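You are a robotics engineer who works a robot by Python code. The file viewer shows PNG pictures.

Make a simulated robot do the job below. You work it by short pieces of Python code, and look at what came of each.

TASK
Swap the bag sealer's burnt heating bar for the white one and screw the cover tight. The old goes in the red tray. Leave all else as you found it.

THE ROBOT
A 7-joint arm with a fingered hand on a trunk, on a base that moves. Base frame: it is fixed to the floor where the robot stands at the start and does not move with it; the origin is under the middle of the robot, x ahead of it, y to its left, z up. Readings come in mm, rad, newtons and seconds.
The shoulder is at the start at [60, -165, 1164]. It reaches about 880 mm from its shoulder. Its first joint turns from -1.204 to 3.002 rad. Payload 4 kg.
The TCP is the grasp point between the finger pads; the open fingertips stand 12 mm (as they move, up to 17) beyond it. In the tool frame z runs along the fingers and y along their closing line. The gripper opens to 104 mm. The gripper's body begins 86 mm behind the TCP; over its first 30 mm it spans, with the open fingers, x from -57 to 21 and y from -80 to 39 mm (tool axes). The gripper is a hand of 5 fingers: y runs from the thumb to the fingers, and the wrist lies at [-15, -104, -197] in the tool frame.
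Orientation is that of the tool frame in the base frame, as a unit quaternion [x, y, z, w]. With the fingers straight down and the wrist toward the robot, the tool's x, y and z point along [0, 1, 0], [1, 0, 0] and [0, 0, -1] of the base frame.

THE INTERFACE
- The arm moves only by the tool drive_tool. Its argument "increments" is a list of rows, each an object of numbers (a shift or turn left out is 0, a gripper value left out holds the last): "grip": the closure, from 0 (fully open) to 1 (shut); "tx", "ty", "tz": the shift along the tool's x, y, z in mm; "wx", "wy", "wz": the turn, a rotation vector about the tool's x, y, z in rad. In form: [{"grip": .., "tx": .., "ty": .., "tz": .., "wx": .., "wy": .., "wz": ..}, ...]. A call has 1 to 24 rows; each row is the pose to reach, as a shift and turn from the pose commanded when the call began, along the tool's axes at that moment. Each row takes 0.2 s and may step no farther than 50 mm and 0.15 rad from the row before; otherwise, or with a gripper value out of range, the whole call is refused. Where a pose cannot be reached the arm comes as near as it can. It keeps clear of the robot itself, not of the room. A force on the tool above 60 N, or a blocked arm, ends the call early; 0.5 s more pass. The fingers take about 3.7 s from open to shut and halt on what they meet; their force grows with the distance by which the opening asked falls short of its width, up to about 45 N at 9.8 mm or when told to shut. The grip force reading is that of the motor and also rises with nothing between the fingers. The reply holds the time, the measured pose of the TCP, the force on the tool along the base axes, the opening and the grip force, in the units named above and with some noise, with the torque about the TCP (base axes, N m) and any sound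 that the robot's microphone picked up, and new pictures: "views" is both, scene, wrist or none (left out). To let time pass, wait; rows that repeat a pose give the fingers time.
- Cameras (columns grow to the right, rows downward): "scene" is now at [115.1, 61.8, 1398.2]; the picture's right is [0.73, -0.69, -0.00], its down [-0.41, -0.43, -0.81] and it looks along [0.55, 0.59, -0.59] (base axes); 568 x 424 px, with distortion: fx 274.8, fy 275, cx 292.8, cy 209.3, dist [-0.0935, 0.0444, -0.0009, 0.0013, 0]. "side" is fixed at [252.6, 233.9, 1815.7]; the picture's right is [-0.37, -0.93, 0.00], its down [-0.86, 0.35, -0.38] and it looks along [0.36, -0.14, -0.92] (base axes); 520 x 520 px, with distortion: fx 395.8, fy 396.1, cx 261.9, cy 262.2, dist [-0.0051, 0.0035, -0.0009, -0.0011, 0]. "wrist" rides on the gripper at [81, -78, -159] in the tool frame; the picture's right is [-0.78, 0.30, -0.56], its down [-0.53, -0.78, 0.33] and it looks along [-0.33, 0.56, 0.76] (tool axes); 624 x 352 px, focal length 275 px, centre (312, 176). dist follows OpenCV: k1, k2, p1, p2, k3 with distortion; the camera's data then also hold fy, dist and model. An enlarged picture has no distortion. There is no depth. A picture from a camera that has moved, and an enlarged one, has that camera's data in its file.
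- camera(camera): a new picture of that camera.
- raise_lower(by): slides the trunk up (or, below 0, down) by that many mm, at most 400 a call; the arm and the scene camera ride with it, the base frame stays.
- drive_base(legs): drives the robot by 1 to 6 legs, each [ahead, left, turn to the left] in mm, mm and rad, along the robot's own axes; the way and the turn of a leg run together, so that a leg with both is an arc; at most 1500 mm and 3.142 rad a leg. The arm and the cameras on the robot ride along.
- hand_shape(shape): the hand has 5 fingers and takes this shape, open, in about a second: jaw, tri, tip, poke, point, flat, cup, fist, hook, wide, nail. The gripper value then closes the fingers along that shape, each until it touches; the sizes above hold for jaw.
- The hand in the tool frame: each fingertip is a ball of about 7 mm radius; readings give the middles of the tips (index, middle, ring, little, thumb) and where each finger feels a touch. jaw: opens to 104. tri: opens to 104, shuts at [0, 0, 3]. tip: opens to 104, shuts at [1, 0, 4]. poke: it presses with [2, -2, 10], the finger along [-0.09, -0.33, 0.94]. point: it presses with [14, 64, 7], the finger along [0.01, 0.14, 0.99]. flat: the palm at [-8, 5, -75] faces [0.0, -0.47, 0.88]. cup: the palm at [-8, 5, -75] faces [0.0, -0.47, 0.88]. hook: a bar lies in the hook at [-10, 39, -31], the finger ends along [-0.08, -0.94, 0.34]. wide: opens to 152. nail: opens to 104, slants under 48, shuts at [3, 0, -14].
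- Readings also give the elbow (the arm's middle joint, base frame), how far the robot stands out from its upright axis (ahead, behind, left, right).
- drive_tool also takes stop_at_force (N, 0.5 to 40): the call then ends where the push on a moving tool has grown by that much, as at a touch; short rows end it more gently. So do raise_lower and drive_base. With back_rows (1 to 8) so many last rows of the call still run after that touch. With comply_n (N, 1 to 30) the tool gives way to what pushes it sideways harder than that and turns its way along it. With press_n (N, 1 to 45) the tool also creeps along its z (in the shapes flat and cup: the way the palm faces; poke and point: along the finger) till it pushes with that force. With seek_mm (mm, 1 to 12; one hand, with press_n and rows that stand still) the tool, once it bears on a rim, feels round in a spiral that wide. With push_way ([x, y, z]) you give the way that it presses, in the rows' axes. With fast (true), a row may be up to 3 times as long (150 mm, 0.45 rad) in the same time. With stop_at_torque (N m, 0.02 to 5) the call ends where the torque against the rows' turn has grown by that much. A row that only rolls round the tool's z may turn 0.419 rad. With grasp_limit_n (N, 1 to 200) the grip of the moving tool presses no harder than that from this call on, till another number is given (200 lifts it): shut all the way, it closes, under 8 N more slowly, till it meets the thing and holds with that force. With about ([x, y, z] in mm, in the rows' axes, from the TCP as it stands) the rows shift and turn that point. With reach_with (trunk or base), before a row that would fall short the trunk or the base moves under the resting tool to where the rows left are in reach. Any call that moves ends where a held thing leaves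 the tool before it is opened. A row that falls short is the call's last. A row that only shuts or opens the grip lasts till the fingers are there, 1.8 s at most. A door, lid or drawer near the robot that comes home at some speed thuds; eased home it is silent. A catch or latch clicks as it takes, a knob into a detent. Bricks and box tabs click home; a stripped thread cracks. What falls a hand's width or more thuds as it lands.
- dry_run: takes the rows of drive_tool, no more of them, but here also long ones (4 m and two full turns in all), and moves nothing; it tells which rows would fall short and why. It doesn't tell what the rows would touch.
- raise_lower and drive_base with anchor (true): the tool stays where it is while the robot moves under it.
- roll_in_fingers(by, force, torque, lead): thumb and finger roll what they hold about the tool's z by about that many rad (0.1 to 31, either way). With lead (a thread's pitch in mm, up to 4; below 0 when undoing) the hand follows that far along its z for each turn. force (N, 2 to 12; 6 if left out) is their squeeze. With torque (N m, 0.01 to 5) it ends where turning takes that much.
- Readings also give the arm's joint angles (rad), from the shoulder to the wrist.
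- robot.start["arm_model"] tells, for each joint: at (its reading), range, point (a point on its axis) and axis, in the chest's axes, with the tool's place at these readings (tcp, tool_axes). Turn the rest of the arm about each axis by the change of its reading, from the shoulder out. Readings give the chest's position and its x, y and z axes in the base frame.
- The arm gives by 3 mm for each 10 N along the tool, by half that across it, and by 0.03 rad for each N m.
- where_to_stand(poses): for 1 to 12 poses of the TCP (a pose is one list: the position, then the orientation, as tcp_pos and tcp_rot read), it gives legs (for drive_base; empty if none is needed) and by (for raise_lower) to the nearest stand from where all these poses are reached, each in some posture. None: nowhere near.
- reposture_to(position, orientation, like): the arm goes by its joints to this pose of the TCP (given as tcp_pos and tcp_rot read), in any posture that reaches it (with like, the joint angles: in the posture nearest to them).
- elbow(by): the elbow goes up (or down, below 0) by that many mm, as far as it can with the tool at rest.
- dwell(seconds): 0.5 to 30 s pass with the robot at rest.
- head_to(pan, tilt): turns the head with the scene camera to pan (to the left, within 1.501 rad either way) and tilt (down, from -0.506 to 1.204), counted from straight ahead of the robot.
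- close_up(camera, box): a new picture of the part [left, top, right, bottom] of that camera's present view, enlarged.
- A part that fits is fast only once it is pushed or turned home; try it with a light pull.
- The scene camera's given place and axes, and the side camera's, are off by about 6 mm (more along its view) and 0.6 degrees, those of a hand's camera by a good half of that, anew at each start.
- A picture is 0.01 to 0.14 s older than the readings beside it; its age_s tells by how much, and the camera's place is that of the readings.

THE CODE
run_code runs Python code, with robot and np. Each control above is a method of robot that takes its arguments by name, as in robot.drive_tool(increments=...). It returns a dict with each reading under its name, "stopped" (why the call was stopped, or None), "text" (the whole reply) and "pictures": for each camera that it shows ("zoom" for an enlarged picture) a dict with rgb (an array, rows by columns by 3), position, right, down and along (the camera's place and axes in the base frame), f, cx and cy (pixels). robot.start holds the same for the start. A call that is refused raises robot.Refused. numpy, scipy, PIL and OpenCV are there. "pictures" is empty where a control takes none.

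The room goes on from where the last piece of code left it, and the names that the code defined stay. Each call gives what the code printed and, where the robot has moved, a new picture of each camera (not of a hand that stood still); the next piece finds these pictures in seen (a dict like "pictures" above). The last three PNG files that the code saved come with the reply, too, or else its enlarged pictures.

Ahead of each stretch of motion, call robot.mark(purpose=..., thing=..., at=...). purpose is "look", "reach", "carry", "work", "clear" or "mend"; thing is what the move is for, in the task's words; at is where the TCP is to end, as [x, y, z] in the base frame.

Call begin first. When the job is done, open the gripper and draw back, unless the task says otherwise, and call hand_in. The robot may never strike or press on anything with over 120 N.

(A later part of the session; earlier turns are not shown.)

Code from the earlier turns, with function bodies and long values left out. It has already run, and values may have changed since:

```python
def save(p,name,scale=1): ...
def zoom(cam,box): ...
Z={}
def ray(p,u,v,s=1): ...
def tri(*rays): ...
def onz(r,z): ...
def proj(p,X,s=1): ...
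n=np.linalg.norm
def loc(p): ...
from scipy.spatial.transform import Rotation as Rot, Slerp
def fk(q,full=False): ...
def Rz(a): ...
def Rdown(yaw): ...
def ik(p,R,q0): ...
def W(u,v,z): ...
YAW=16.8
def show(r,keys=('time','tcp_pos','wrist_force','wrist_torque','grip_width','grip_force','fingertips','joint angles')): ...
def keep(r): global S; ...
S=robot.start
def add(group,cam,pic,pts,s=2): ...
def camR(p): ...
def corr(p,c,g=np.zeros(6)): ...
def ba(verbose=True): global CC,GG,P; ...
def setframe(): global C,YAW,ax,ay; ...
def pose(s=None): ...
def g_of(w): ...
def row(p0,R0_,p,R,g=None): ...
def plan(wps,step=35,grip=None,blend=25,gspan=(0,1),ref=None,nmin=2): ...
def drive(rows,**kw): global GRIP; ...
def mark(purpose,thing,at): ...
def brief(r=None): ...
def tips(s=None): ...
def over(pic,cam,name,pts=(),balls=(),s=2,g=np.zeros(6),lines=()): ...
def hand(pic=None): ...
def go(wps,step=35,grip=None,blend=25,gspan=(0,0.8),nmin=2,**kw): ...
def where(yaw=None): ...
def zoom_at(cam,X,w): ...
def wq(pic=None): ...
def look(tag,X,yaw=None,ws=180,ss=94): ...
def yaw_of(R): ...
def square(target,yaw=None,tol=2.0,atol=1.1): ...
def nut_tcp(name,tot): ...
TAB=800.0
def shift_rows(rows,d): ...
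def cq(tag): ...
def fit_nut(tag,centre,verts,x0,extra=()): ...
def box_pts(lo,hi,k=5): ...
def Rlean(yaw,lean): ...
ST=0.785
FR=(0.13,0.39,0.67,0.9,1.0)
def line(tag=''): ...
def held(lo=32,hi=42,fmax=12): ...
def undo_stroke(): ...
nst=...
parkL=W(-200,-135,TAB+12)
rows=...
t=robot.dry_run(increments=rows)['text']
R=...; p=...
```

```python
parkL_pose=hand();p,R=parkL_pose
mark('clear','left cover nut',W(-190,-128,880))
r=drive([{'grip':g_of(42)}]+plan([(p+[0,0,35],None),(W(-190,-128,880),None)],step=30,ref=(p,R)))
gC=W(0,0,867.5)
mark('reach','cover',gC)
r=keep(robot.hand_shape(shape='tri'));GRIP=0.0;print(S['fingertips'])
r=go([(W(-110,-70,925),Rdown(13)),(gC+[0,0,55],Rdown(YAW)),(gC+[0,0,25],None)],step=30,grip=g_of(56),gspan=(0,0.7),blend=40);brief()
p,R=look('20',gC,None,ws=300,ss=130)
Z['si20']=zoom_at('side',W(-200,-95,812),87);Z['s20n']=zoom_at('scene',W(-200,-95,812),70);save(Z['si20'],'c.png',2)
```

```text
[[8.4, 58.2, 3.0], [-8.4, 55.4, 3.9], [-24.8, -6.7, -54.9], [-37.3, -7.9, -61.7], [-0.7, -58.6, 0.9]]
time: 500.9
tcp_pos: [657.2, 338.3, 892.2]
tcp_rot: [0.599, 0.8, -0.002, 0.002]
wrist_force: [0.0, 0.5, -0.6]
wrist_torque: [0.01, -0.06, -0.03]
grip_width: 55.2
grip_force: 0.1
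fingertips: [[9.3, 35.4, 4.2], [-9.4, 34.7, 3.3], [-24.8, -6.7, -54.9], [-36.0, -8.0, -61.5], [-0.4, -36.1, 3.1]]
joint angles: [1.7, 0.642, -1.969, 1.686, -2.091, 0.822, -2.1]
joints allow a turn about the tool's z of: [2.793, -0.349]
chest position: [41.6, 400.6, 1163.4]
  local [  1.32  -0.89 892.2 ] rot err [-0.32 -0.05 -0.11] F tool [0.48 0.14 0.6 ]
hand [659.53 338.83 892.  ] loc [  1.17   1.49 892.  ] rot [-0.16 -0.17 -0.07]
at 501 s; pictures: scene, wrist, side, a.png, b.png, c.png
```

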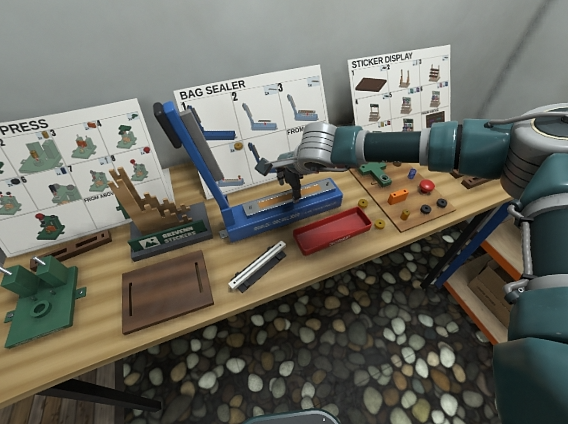

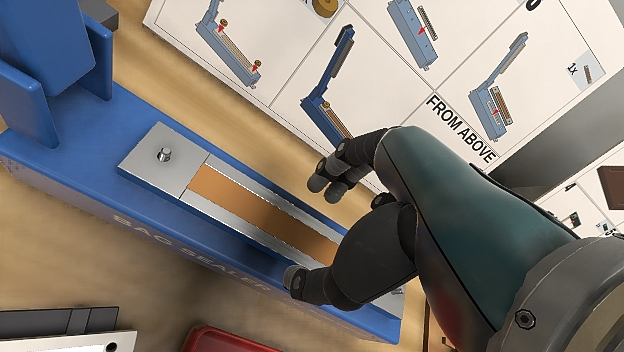

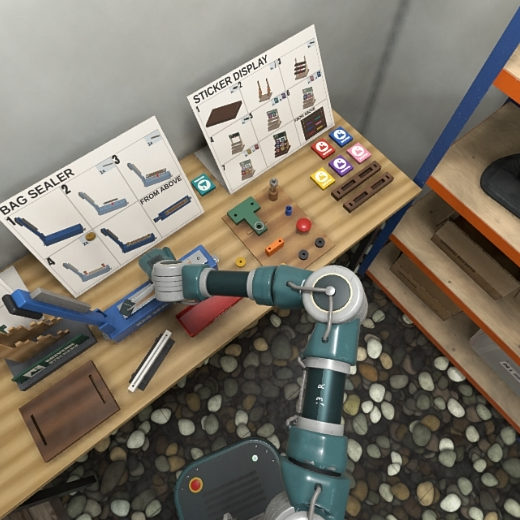

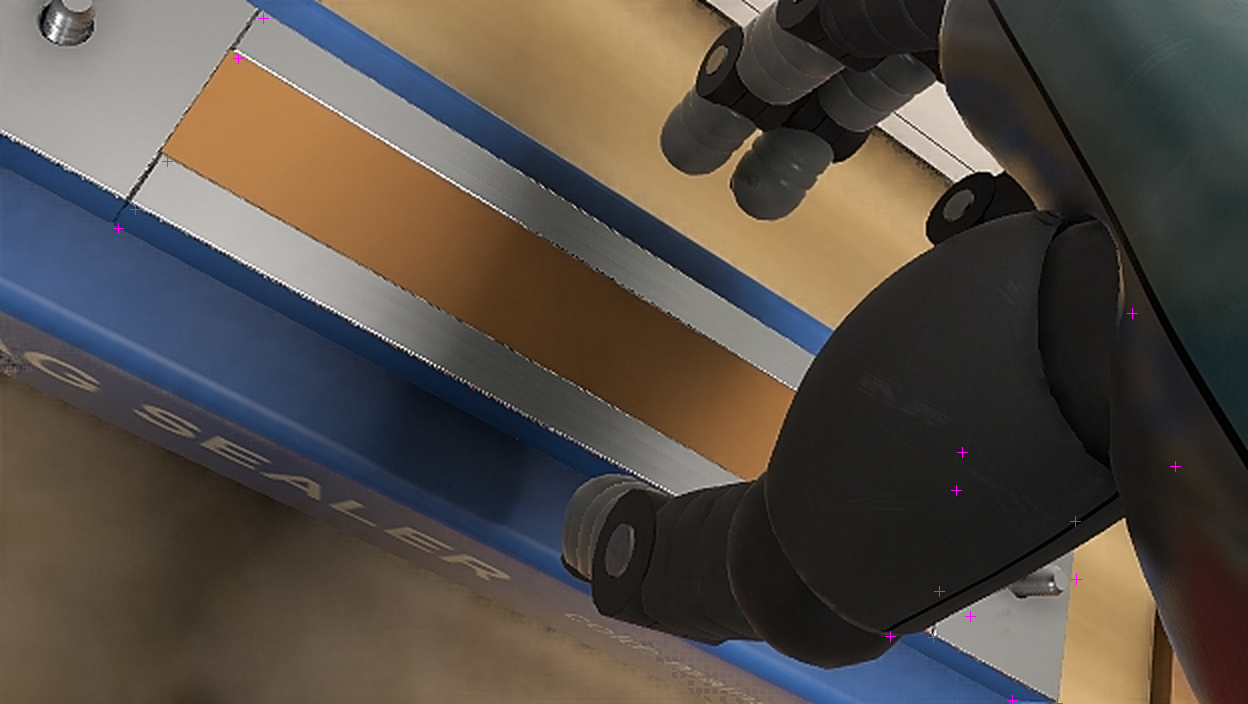

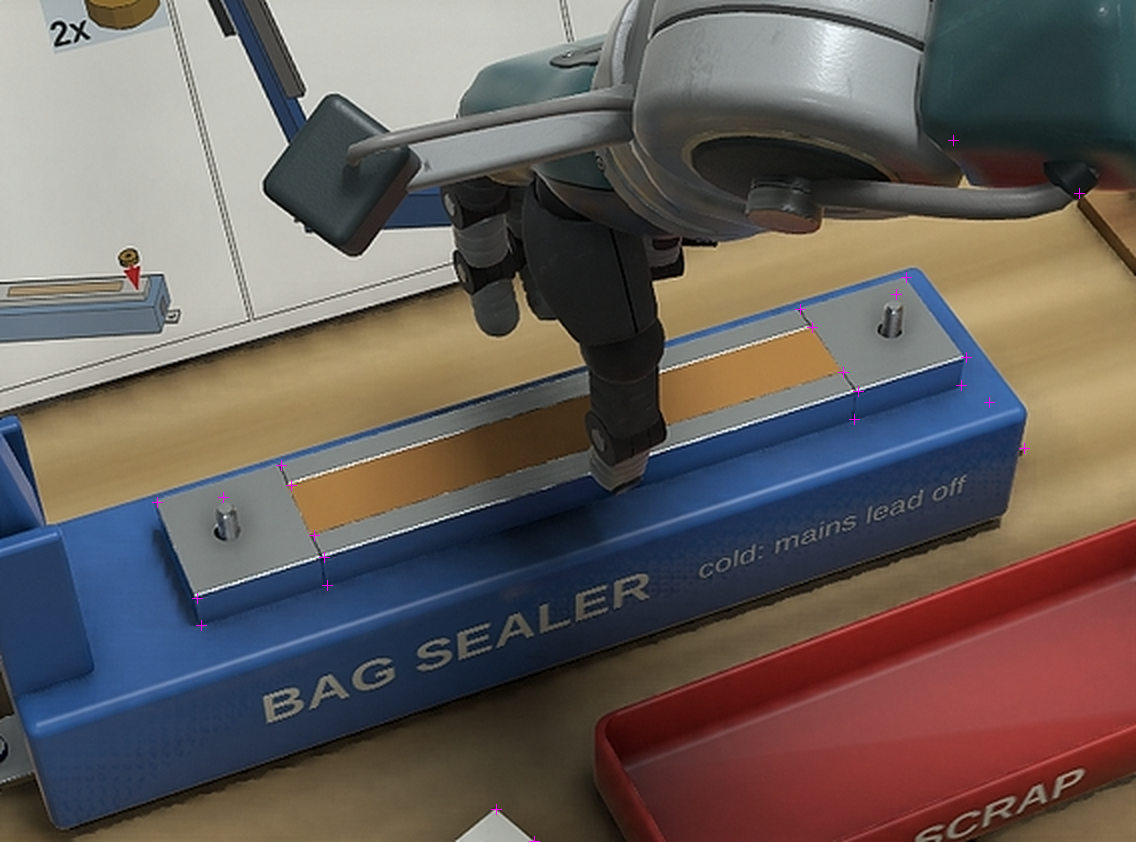

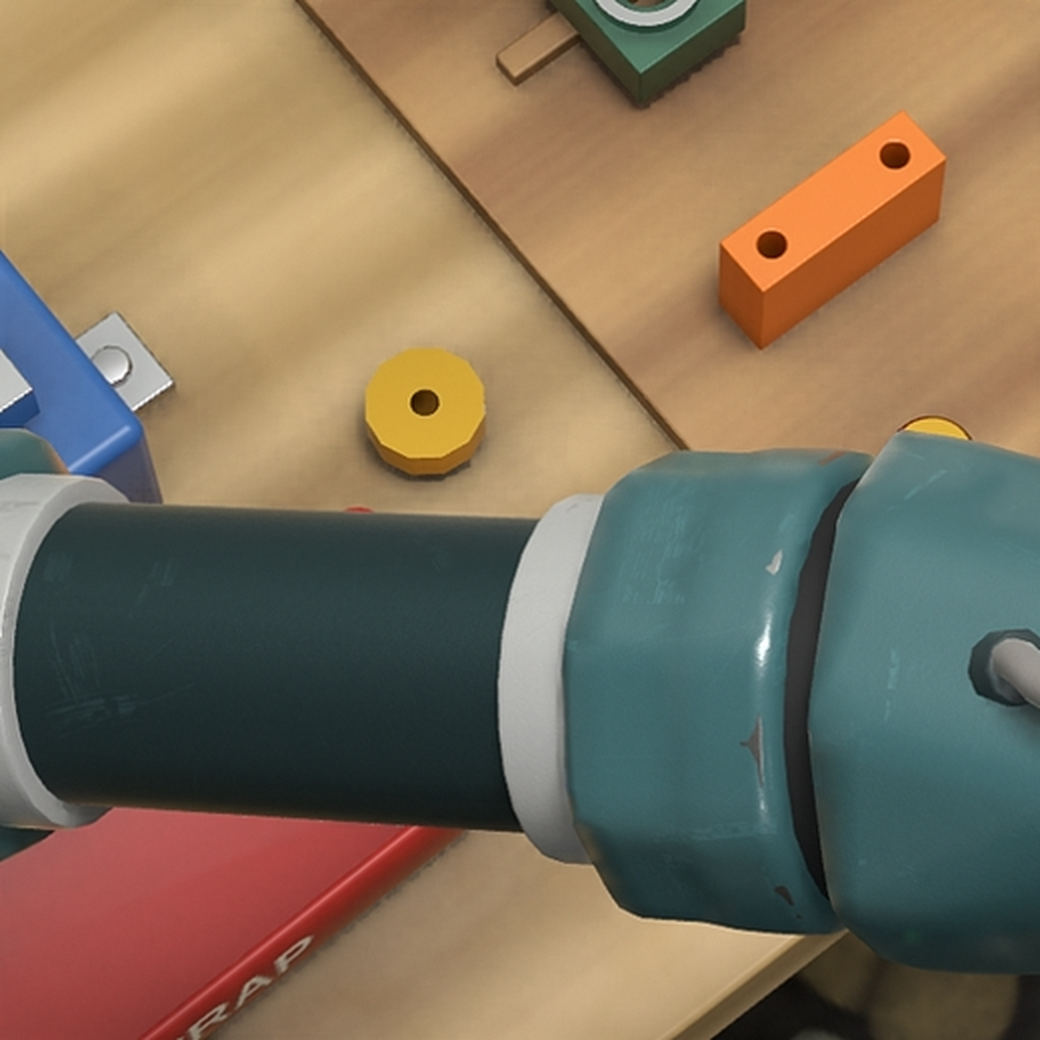

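```python
p,R=hand(Z['w20'])
for k,(a,b) in {'thIP':((620,550),(598,442)),'iDIP':((716,60),(459,266)),'iPIP':((790,12),(451,207)),'itip':((697,138),(497,315))}.items():
    X,e=tri(ray(cq('w20'),*a,2),ray(cq('s20'),*b,2));print(k,R.T@(X-p),e)
print('back edge',[loc(onz(ray(cq('si9'),*uv,2),854.5)) for uv in [(560,357),(0,803)]])
print('front edge',[loc(onz(ray(cq('si9'),*uv,2),803)) for uv in [(835,745),(440,1038)]])
print('card',loc(P['cardBR']),[loc(onz(ray(cq('si9'),*uv,2),801)) for uv in [(0,292),(440,0)]])
q=wq(Z['w20'])
for uv in [(563,570),(595,608),(640,628),(720,645),(830,667),(890,635),(1125,518)]:
    o,d=ray(q,*uv,2);print(uv,o+d*(-2-o[0])/d[0])
print(tri(ray(cq('si20'),425,402,2),ray(cq('s19'),367,182,2)))
save(Z['s20n'],'a.png',2)
```

```text
thIP [  9.1  -44.21 -15.59] [0.19, 0.19]
iDIP [ 20.26  35.62 -16.5 ] [0.83, 0.83]
iPIP [ 23.07  31.35 -42.71] [1.65, 1.65]
itip [ 8.27 36.04  7.38] [0.02, 0.02]
back edge [array([-134.95,   35.82,  854.5 ]), array([ -8.96,  26.21, 854.5 ])]
front edge [array([-137.29,  -36.22,  803.  ]), array([-47.77, -37.75, 803.  ])]
card [-215.55  138.22  803.93] [array([-67.58, 139.15, 801.  ]), array([-169.43,  138.97,  801.  ])]
(563, 570) [ -2.   -41.57  21.17]
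(595, 608) [ -2.   -47.72   6.41]
(640, 628) [ -2.   -50.5   -8.22]
(720, 645) [ -2.   -52.35 -28.54]
(830, 667) [ -2.   -54.21 -50.48]
(890, 635) [ -2.   -50.63 -59.11]
(1125, 518) [ -2.   -39.6  -87.74]
(array([661.96, 129.51, 813.38]), [0.03, 0.03])
at 501 s; pictures: a.png
```

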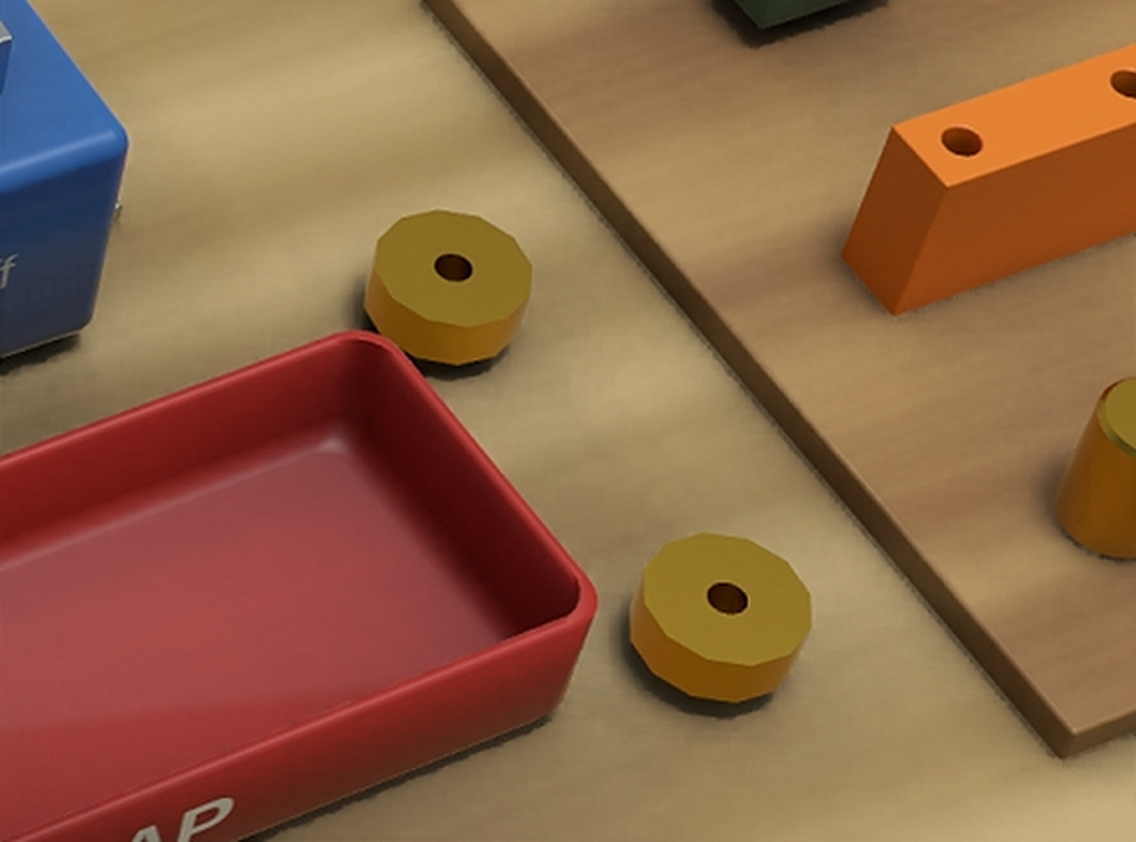

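```python
def hand2():
    "mean of the reading and the settled camera pose"
    p,R=hand();p2,R2=pose();return (p+p2)/2,Rot.from_matrix([R,R2]).mean().as_matrix()
mark('reach','cover',gC)
rows=plan([(gC+[0,0,-0.5],Rdown(YAW))],step=11,grip=g_of(50),ref=hand2())
r=drive(rows,stop_at_force=6);line();where()
r=drive([{'grip':1.0},{'grip':1.0}],grasp_limit_n=15);brief()
p,R=look('21',gC,None,ws=360,ss=130)
```

```text
t 503.1 [659.5 336.1 866. ] yaw 16.4 Ft [ 0.16 -0.25 -3.  ] Tz -0.03 w 50.8 gf 0.0 [8.8, 31.8, 3.2] [-0.5, -33.1, 3.2] touch [None, [2.8, -37.0, 12.1]]  
hand [661.54 336.84 866.57] loc [ -1.32   2.86 866.57] rot [-0.16 -0.21 -0.08]
time: 505.0
tcp_pos: [659.4, 336.6, 866.2]
tcp_rot: [0.599, 0.801, 0.0, 0.002]
wrist_force: [-0.7, 0.7, 4.8]
mean force: [-0.64, -0.28, 3.34]
wrist_torque: [0.03, -0.04, 0.0]
grip_width: 32.4
grip_force: 15.3
fingertips: [[8.9, 22.1, 3.4], [-9.1, 22.3, 4.1], [-25.4, -8.7, -61.7], [-35.7, -8.5, -67.8], [-0.2, -28.3, 2.9]]
touch: [[8.6, 17.6, 4.9], [-8.8, 17.0, 3.4], -, -, [0.0, -24.6, 4.2]]
joint angles: [1.649, 0.632, -1.976, 1.658, -2.14, 0.789, -2.08]
joints allow a turn about the tool's z of: [2.618, -0.349]
chest position: [41.5, 402.4, 1163.6]
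  local [ -0.94   0.74 866.2 ] rot err [-0.14 -0.18 -0.04] F tool [ 0.85 -0.46 -4.8 ]
hand [660.72 337.91 866.71] loc [ -0.05   2.37 866.71] rot [ 0.01 -0.22 -0.01]
at 505 s; pictures: scene, wrist, side, a.png, b.png
```

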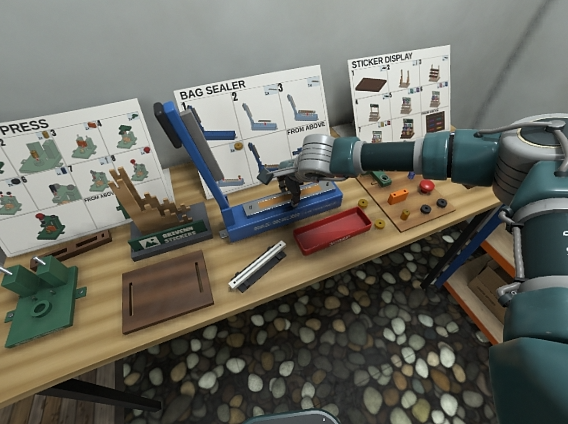

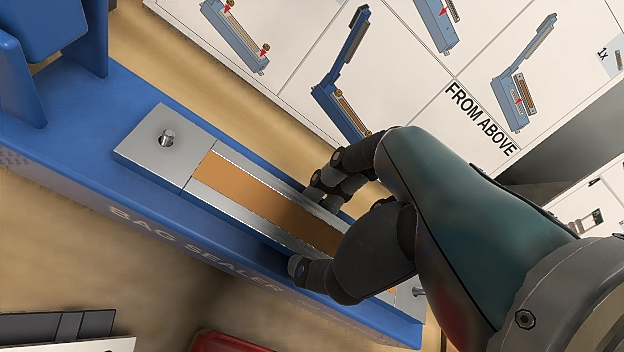

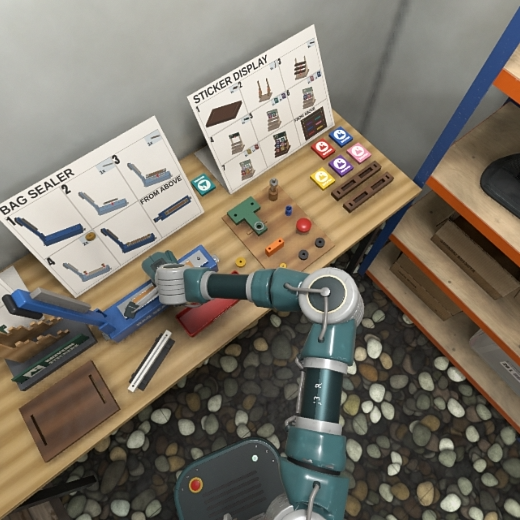

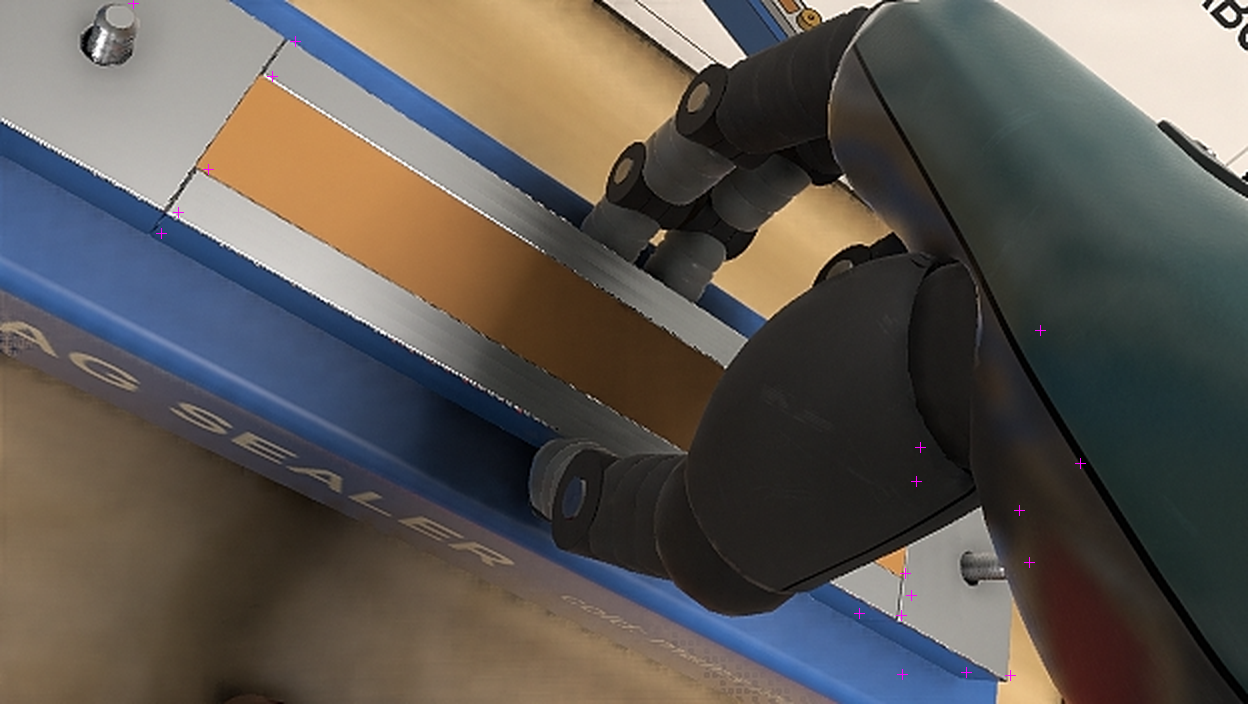

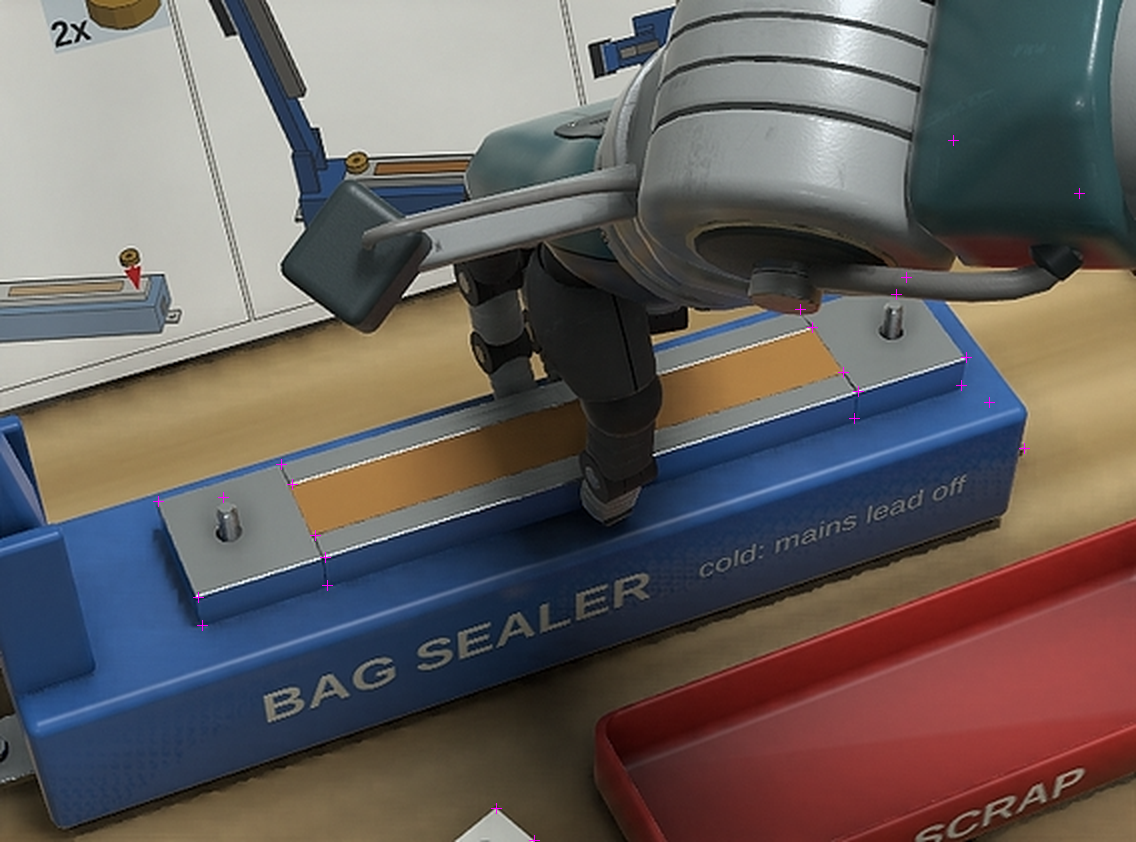

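```python
cov_pose=hand2();cov_tips=S['fingertips']
parkC=W(-30,95.5,811)
mark('carry','cover',parkC)
r=drive([{'tz':-z} for z in (2,4,7,11,15,19,23,27,31,36)],stop_at_force=12);brief()
p,R=look('22',gC+[0,0,20],None,ws=360,ss=130)
```

```text
time: 507.6
tcp_pos: [657.8, 336.4, 902.3]
tcp_rot: [0.6, 0.8, 0.0, 0.001]
wrist_force: [-0.2, -0.2, -1.3]
wrist_torque: [0.01, -0.01, 0.02]
grip_width: 31.9
grip_force: 15.4
fingertips: [[8.9, 22.1, 3.4], [-9.1, 22.3, 4.1], [-24.5, -3.6, -66.7], [-36.8, -6.4, -70.2], [-1.5, -27.0, 2.6]]
touch: [[9.0, 18.0, 4.0], [-8.5, 17.9, 4.1], -, -, [-1.3, -21.8, 2.3]]
joint angles: [1.714, 0.654, -1.953, 1.693, -2.065, 0.836, -2.124]
joints allow a turn about the tool's z of: [2.793, -0.349]
chest position: [41.8, 401.4, 1162.5]
  local [ -0.68  -0.85 902.3 ] rot err [-0.07 -0.09 -0.2 ] F tool [-0.13 -0.25  1.3 ]
hand [659.5  336.37 901.77] loc [ -1.19   0.77 901.77] rot [ 0.01 -0.08 -0.05]
at 508 s; pictures: scene, wrist, side, a.png, b.png
```

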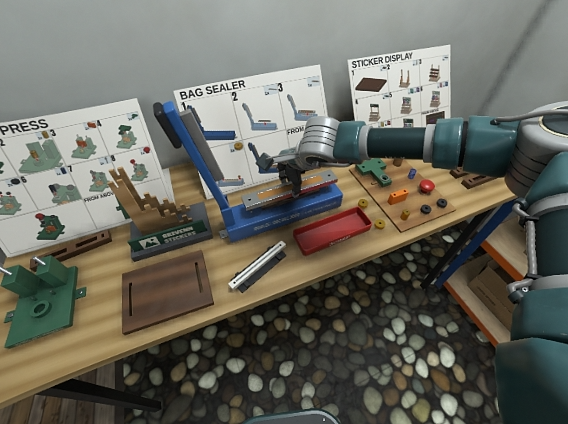

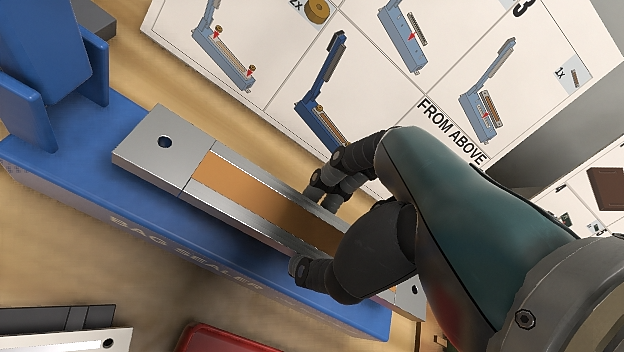

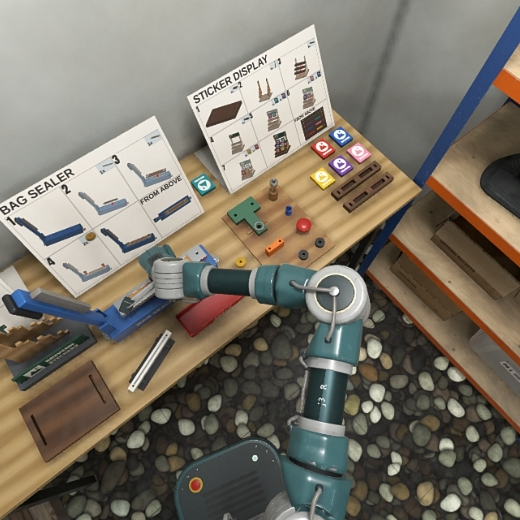

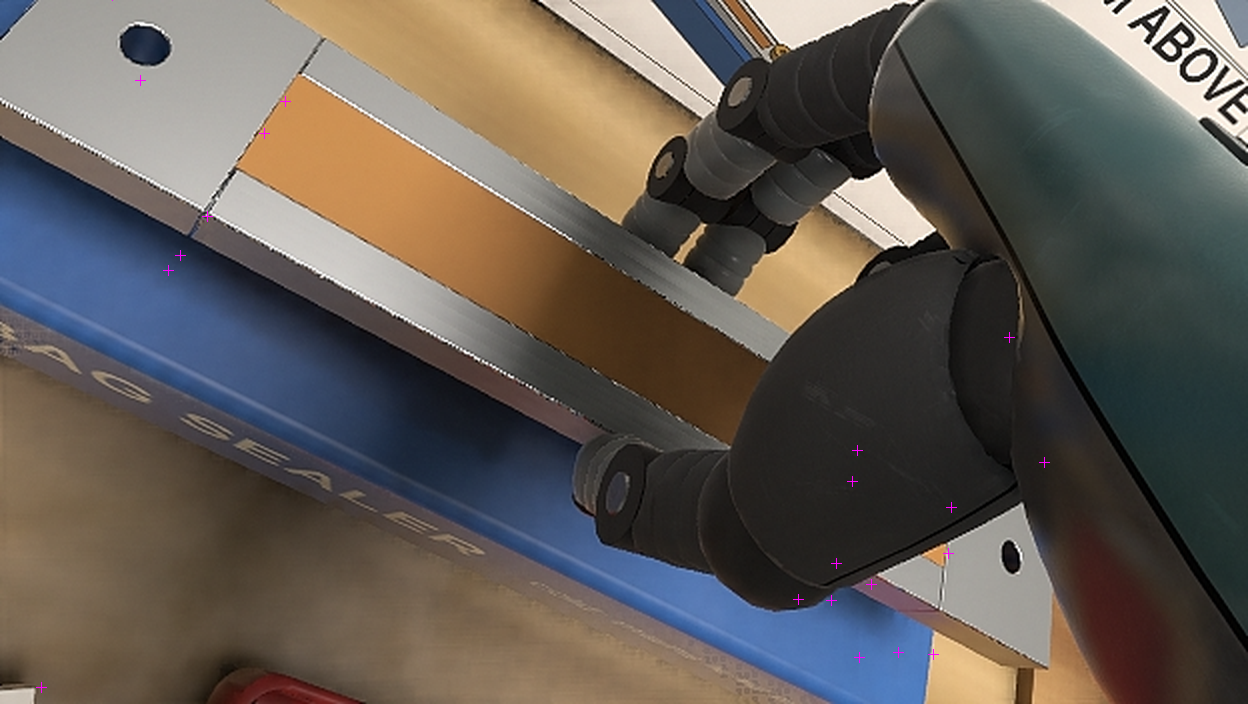

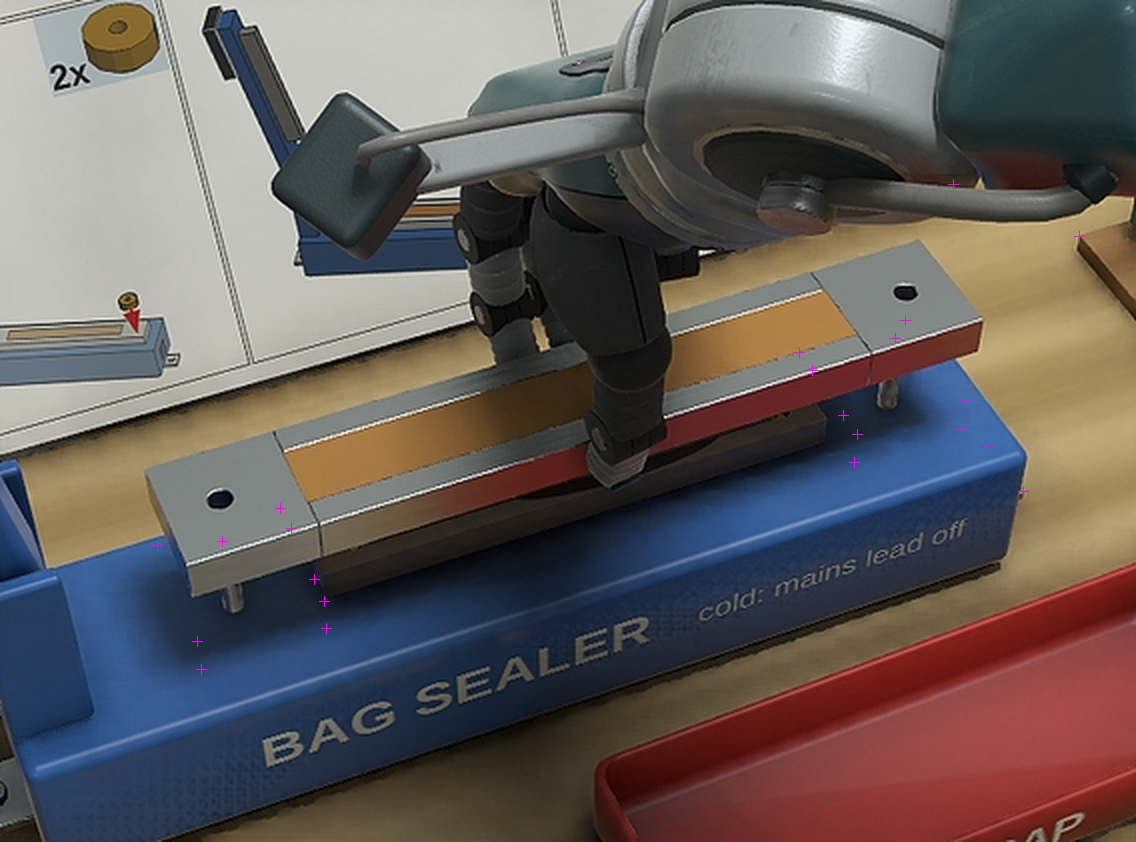

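```python
parkC=W(-15,96,811)
mark('carry','cover',parkC)
rows=plan([(W(-15,96,908),Rdown(YAW)),(parkC+[0,0,14],None)],step=28,blend=28,ref=hand2())
t=robot.dry_run(increments=rows)['text'];print(len(rows),t)
if t.startswith('every'):
    r=drive(rows);line();p,R=where()
    h=p[2]-811
    r=drive([{'tz':z} for z in (h*0.35,h*0.65,h-2,h-0.5,h+1,h+2.5,h+4)],stop_at_force=3);brief()
    p,R=look('23',parkC,None,ws=360,ss=130)
```

```text
9 every row is in reach
fingertips at the last pose, as now bent (base frame): [[773.0, 365.0, 821.0], [778.0, 347.0, 821.0], [758.0, 325.0, 891.0], [759.0, 313.0, 895.0], [729.0, 341.0, 822.0]]
 t 510.5 [755.8 350.1 825.4] yaw 16.3 Ft [-0.25  0.55  2.5 ] Tz 0.02 w 31.9 gf 14.9 [8.9, 22.1, 3.4] [0.2, -27.4, 2.7] touch [[8.7, 17.3, 3.6], [0.3, -21.6, 3.6]]  
hand [756.9  350.4  824.95] loc [-15.33  98.15 824.95] rot [ 0.01 -0.13 -0.08]
time: 512.4
tcp_pos: [755.0, 349.9, 812.1]
tcp_rot: [0.599, 0.801, -0.001, 0.002]
wrist_force: [-0.5, -0.3, -0.6]
wrist_torque: [-0.02, -0.01, 0.02]
grip_width: 31.9
grip_force: 15.5
fingertips: [[8.9, 22.1, 3.4], [-9.1, 22.3, 4.1], [-24.5, -3.6, -66.7], [-37.5, -4.8, -70.3], [0.2, -27.4, 2.7]]
touch: [[9.1, 17.1, 4.3], [-8.4, 17.8, 3.6], -, -, [-0.4, -22.4, 3.3]]
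joint angles: [1.497, 0.391, -1.95, 1.122, -1.913, 0.625, -2.407]
joints allow a turn about the tool's z of: [1.571, -0.175]
chest position: [41.6, 402.3, 1165.2]
stopped in row 7: the force on the tool changed by as much as was asked; the commanded pose now lies on the row's line, as far along as the tool got
  local [-15.28  96.19 812.1 ] rot err [-0.23 -0.11 -0.04] F tool [-0.14 -0.56  0.6 ]
hand [755.71 350.21 811.18] loc [-15.18  96.95 811.18] rot [ 0.14 -0.09  0.02]
at 512 s; pictures: scene, wrist, side, a.png, b.png
```

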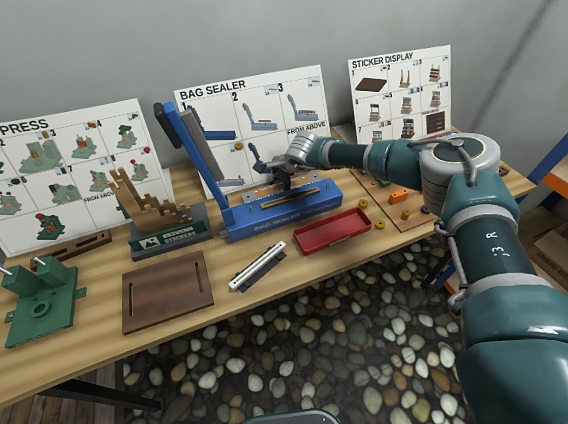

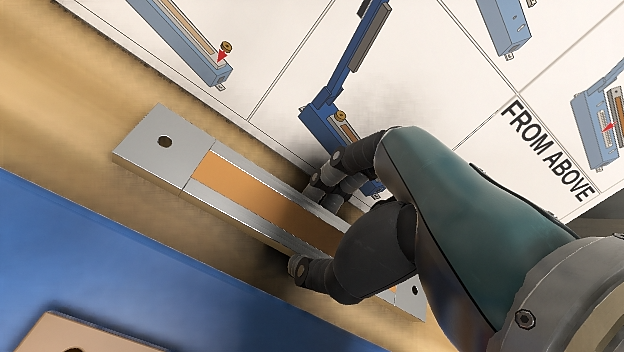

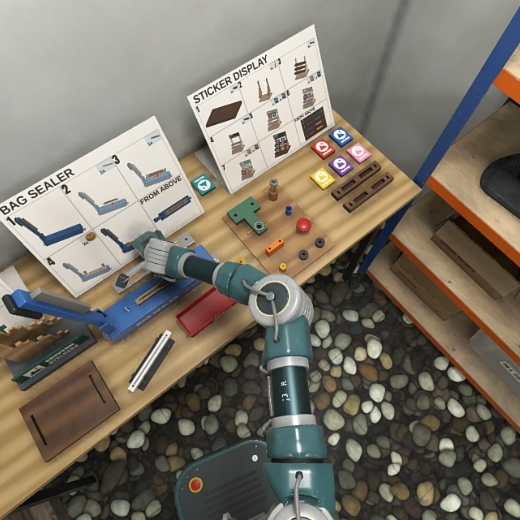

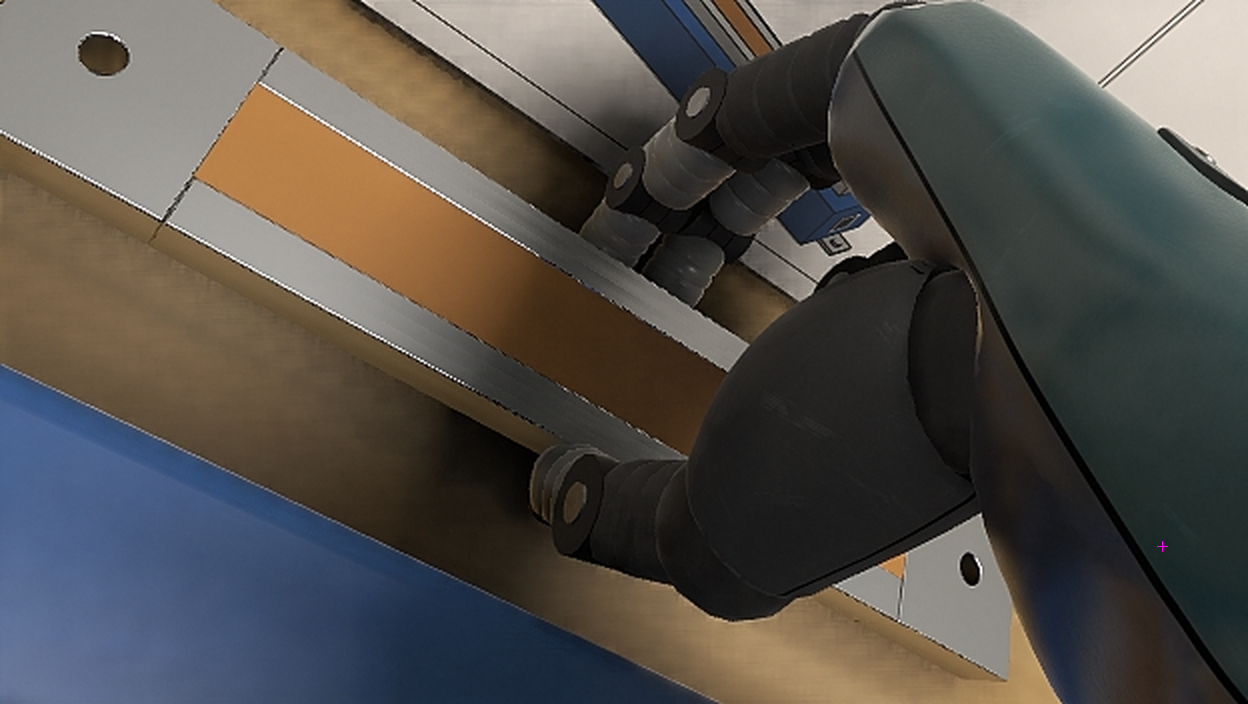

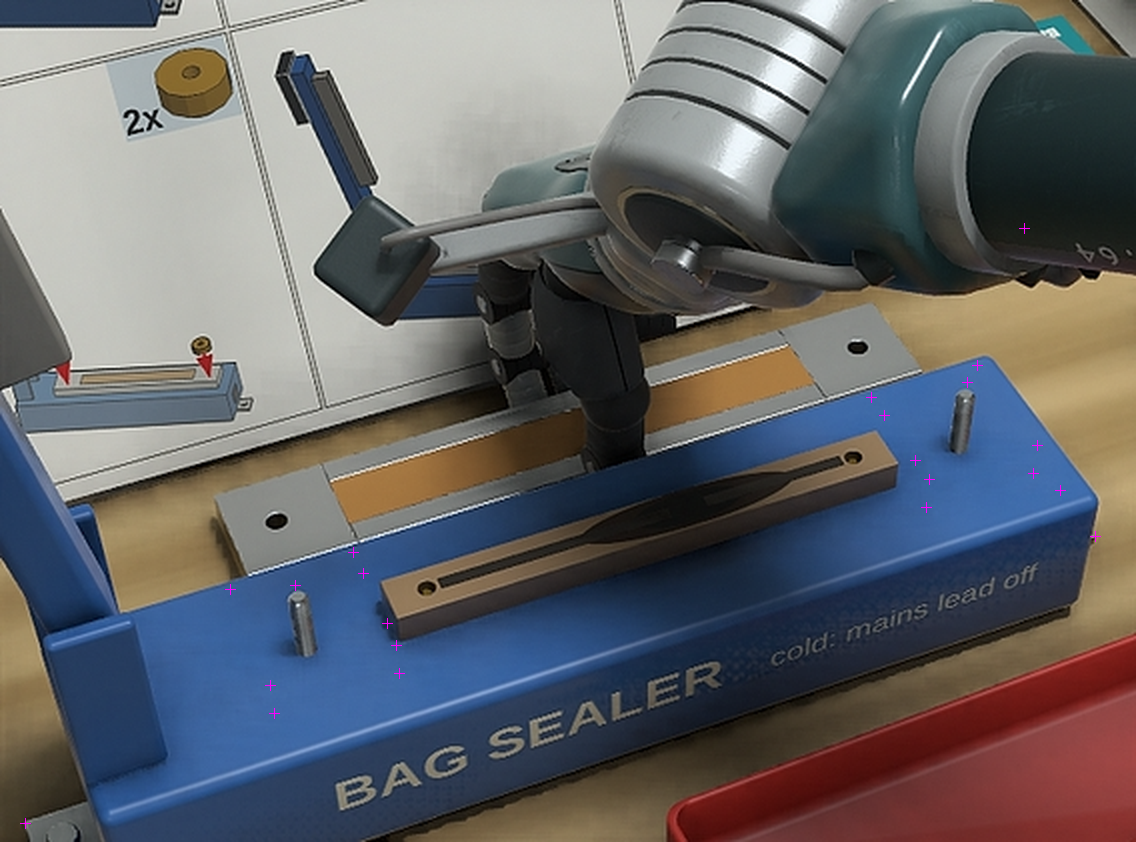

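```python
parkC_pose=hand2()
hL=onz(ray(cq('s23'),426,588,2),865.2);hR=onz(ray(cq('s23'),853,457,2),865.2);print(loc(hL),loc(hR),n(hL-hR))
print(loc(onz(ray(cq('s23'),297,596,2),879.3)),loc(onz(ray(cq('s23'),965,393,2),879.3)))
Z['s23b']=zoom_at('scene',W(0,0,865),94)
p,R=parkC_pose
mark('clear','cover',p+[0,0,85])
r=drive([{'grip':g_of(52)}]);line()
gB=W(0,0,866.8)
mark('reach','burnt heating bar',gB)
rows=plan([(p+[0,0,92],Rdown(YAW)),(gB+[0,0,42],None),(gB+[0,0,18],None)],step=30,blend=28,grip=g_of(30),gspan=(0.3,0.9),ref=parkC_pose)
r=drive(rows);line()
p,R=look('24',gB,None,ws=360,ss=130)
```

```text
[ 70.26  -0.12 865.2 ] [-70.1   -0.05 865.2 ] 140.36194790269786
[108.57  -0.97 879.3 ] [-107.43   -0.67  879.3 ]
 t 513.9 [754.6 349.5 812.3] yaw 16.4 Ft [-0.04 -0.25 -0.24] Tz 0.01 w 52.3 gf 0.1 [8.6, 32.7, 4.8] [-1.0, -34.7, 2.9] touch [None, None]  
 t 516.5 [657.2 336.5 885.3] yaw 16.3 Ft [0.27 0.5  0.5 ] Tz 0.01 w 30.0 gf 0.0 [8.6, 21.2, 3.9] [-0.7, -20.9, 1.9] touch None  
hand [659.25 338.15 885.69] loc [  0.59   1.03 885.69] rot [-0.02 -0.13  0.06]
at 516 s; pictures: scene, wrist, side, a.png, b.png
```

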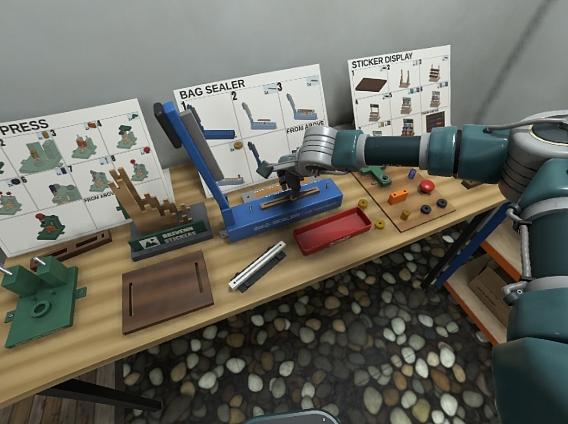

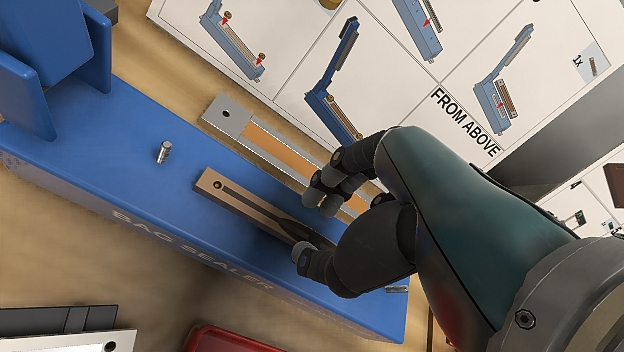

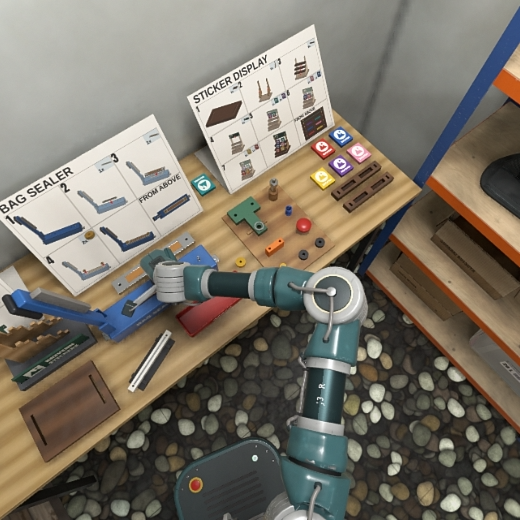

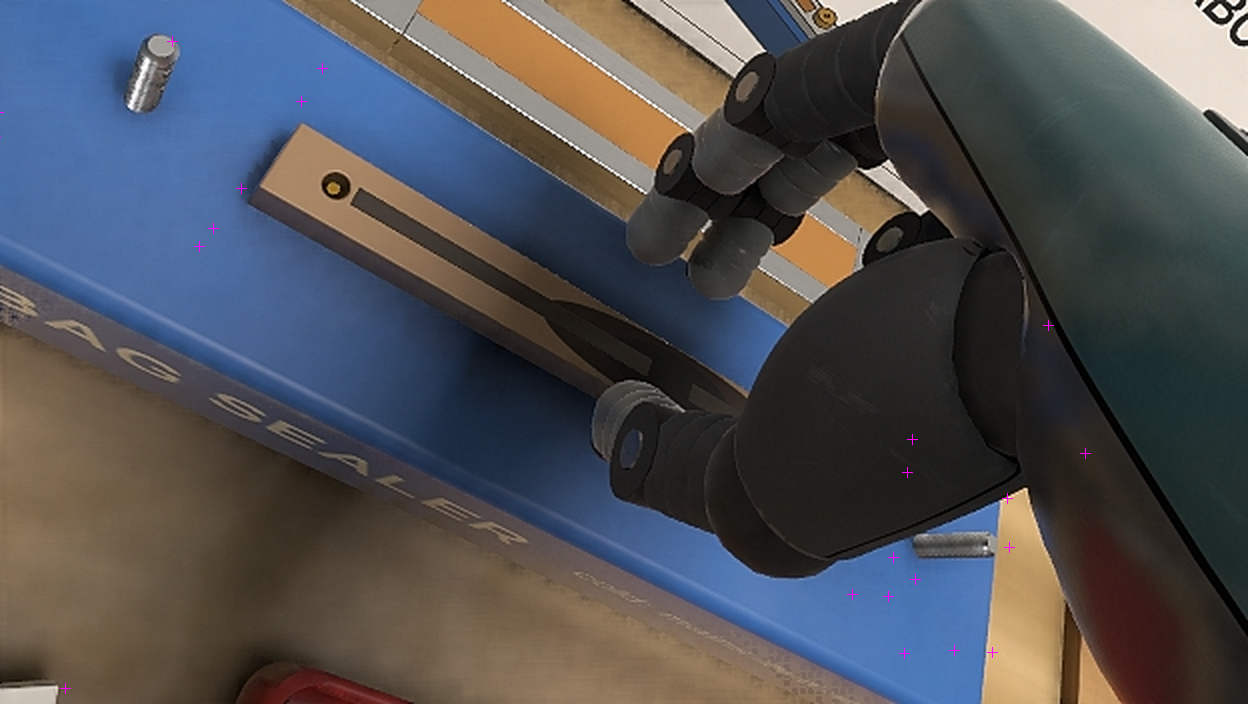

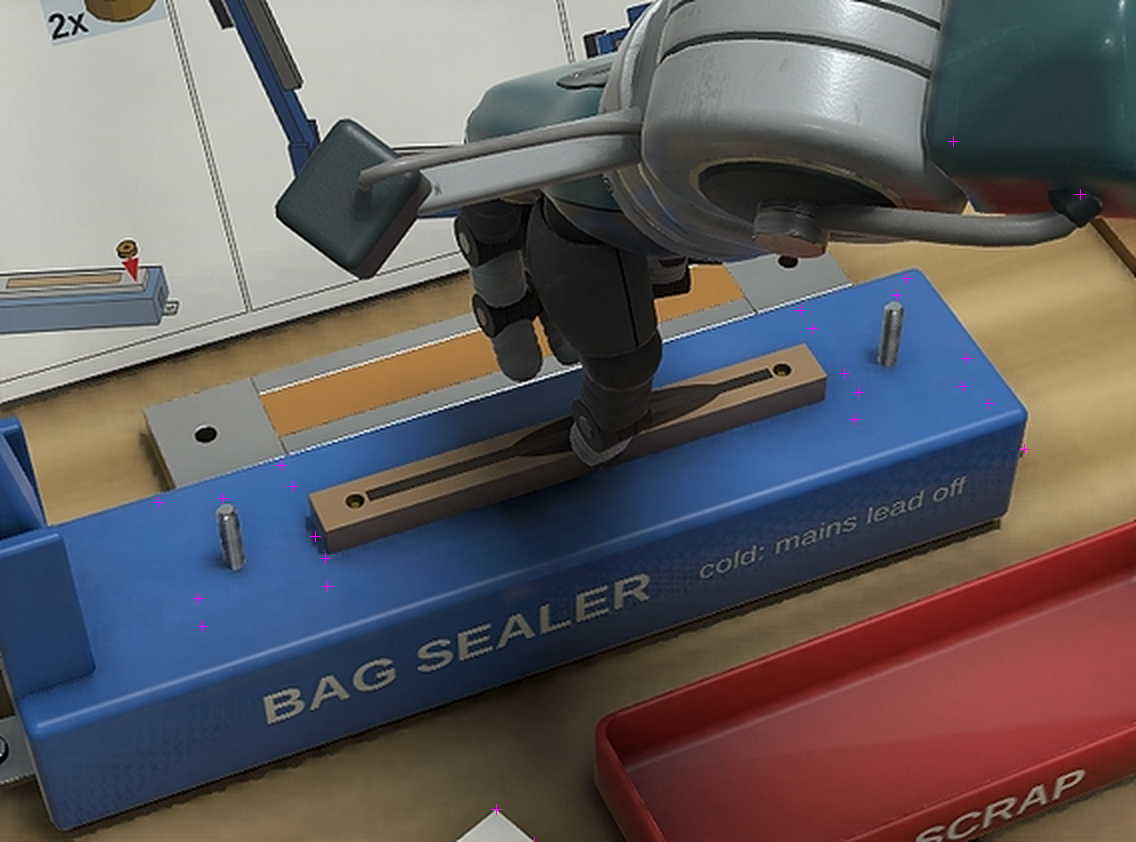

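```python
gB=W(0,1.0,866.3)
rows=plan([(gB,Rdown(YAW))],step=9,grip=g_of(26),ref=hand2())
r=drive(rows,stop_at_force=5);line();where()
r=drive([{'grip':1.0},{'grip':1.0}],grasp_limit_n=12);brief()
p,R=look('25',gB,None,ws=360,ss=130)
```

```text
t 517.8 [657.5 337.6 868.6] yaw 16.8 Ft [-0.49  0.59 -2.9 ] Tz 0.01 w 25.6 gf 0.0 [8.0, 20.0, 3.6] [-0.4, -21.1, 3.2] touch [[11.1, 20.6, 12.3], [4.6, -23.9, 11.9]]  
hand [660.76 338.72 867.47] loc [  0.71   2.64 867.47] rot [ 0.24 -0.15  0.54]
time: 519.6
tcp_pos: [657.6, 338.1, 868.4]
tcp_rot: [0.596, 0.803, 0.001, 0.001]
wrist_force: [-0.2, 1.0, 2.8]
mean force: [0.53, -0.04, 3.22]
wrist_torque: [0.05, 0.0, -0.01]
grip_width: 11.2
grip_force: 12.2
fingertips: [[8.5, 11.0, 4.0], [-8.5, 10.5, 4.9], [-24.8, -7.1, -62.4], [-36.4, -8.2, -66.4], [-0.3, -15.3, 3.2]]
touch: [[8.0, 7.5, 5.2], [-8.3, 5.9, 3.2], -, -, [0.4, -10.8, 4.0]]
joint angles: [1.648, 0.637, -1.97, 1.662, -2.135, 0.787, -2.093]
joints allow a turn about the tool's z of: [2.618, -0.349]
chest position: [40.9, 402.7, 1163.8]
  local [  1.01  -0.56 868.4 ] rot err [ 0.02 -0.16  0.37] F tool [ 1.01  0.11 -2.8 ]
hand [660.87 339.08 867.23] loc [  1.03   2.85 867.23] rot [ 0.27 -0.08  0.54]
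at 520 s; pictures: scene, wrist, side, a.png, b.png
```

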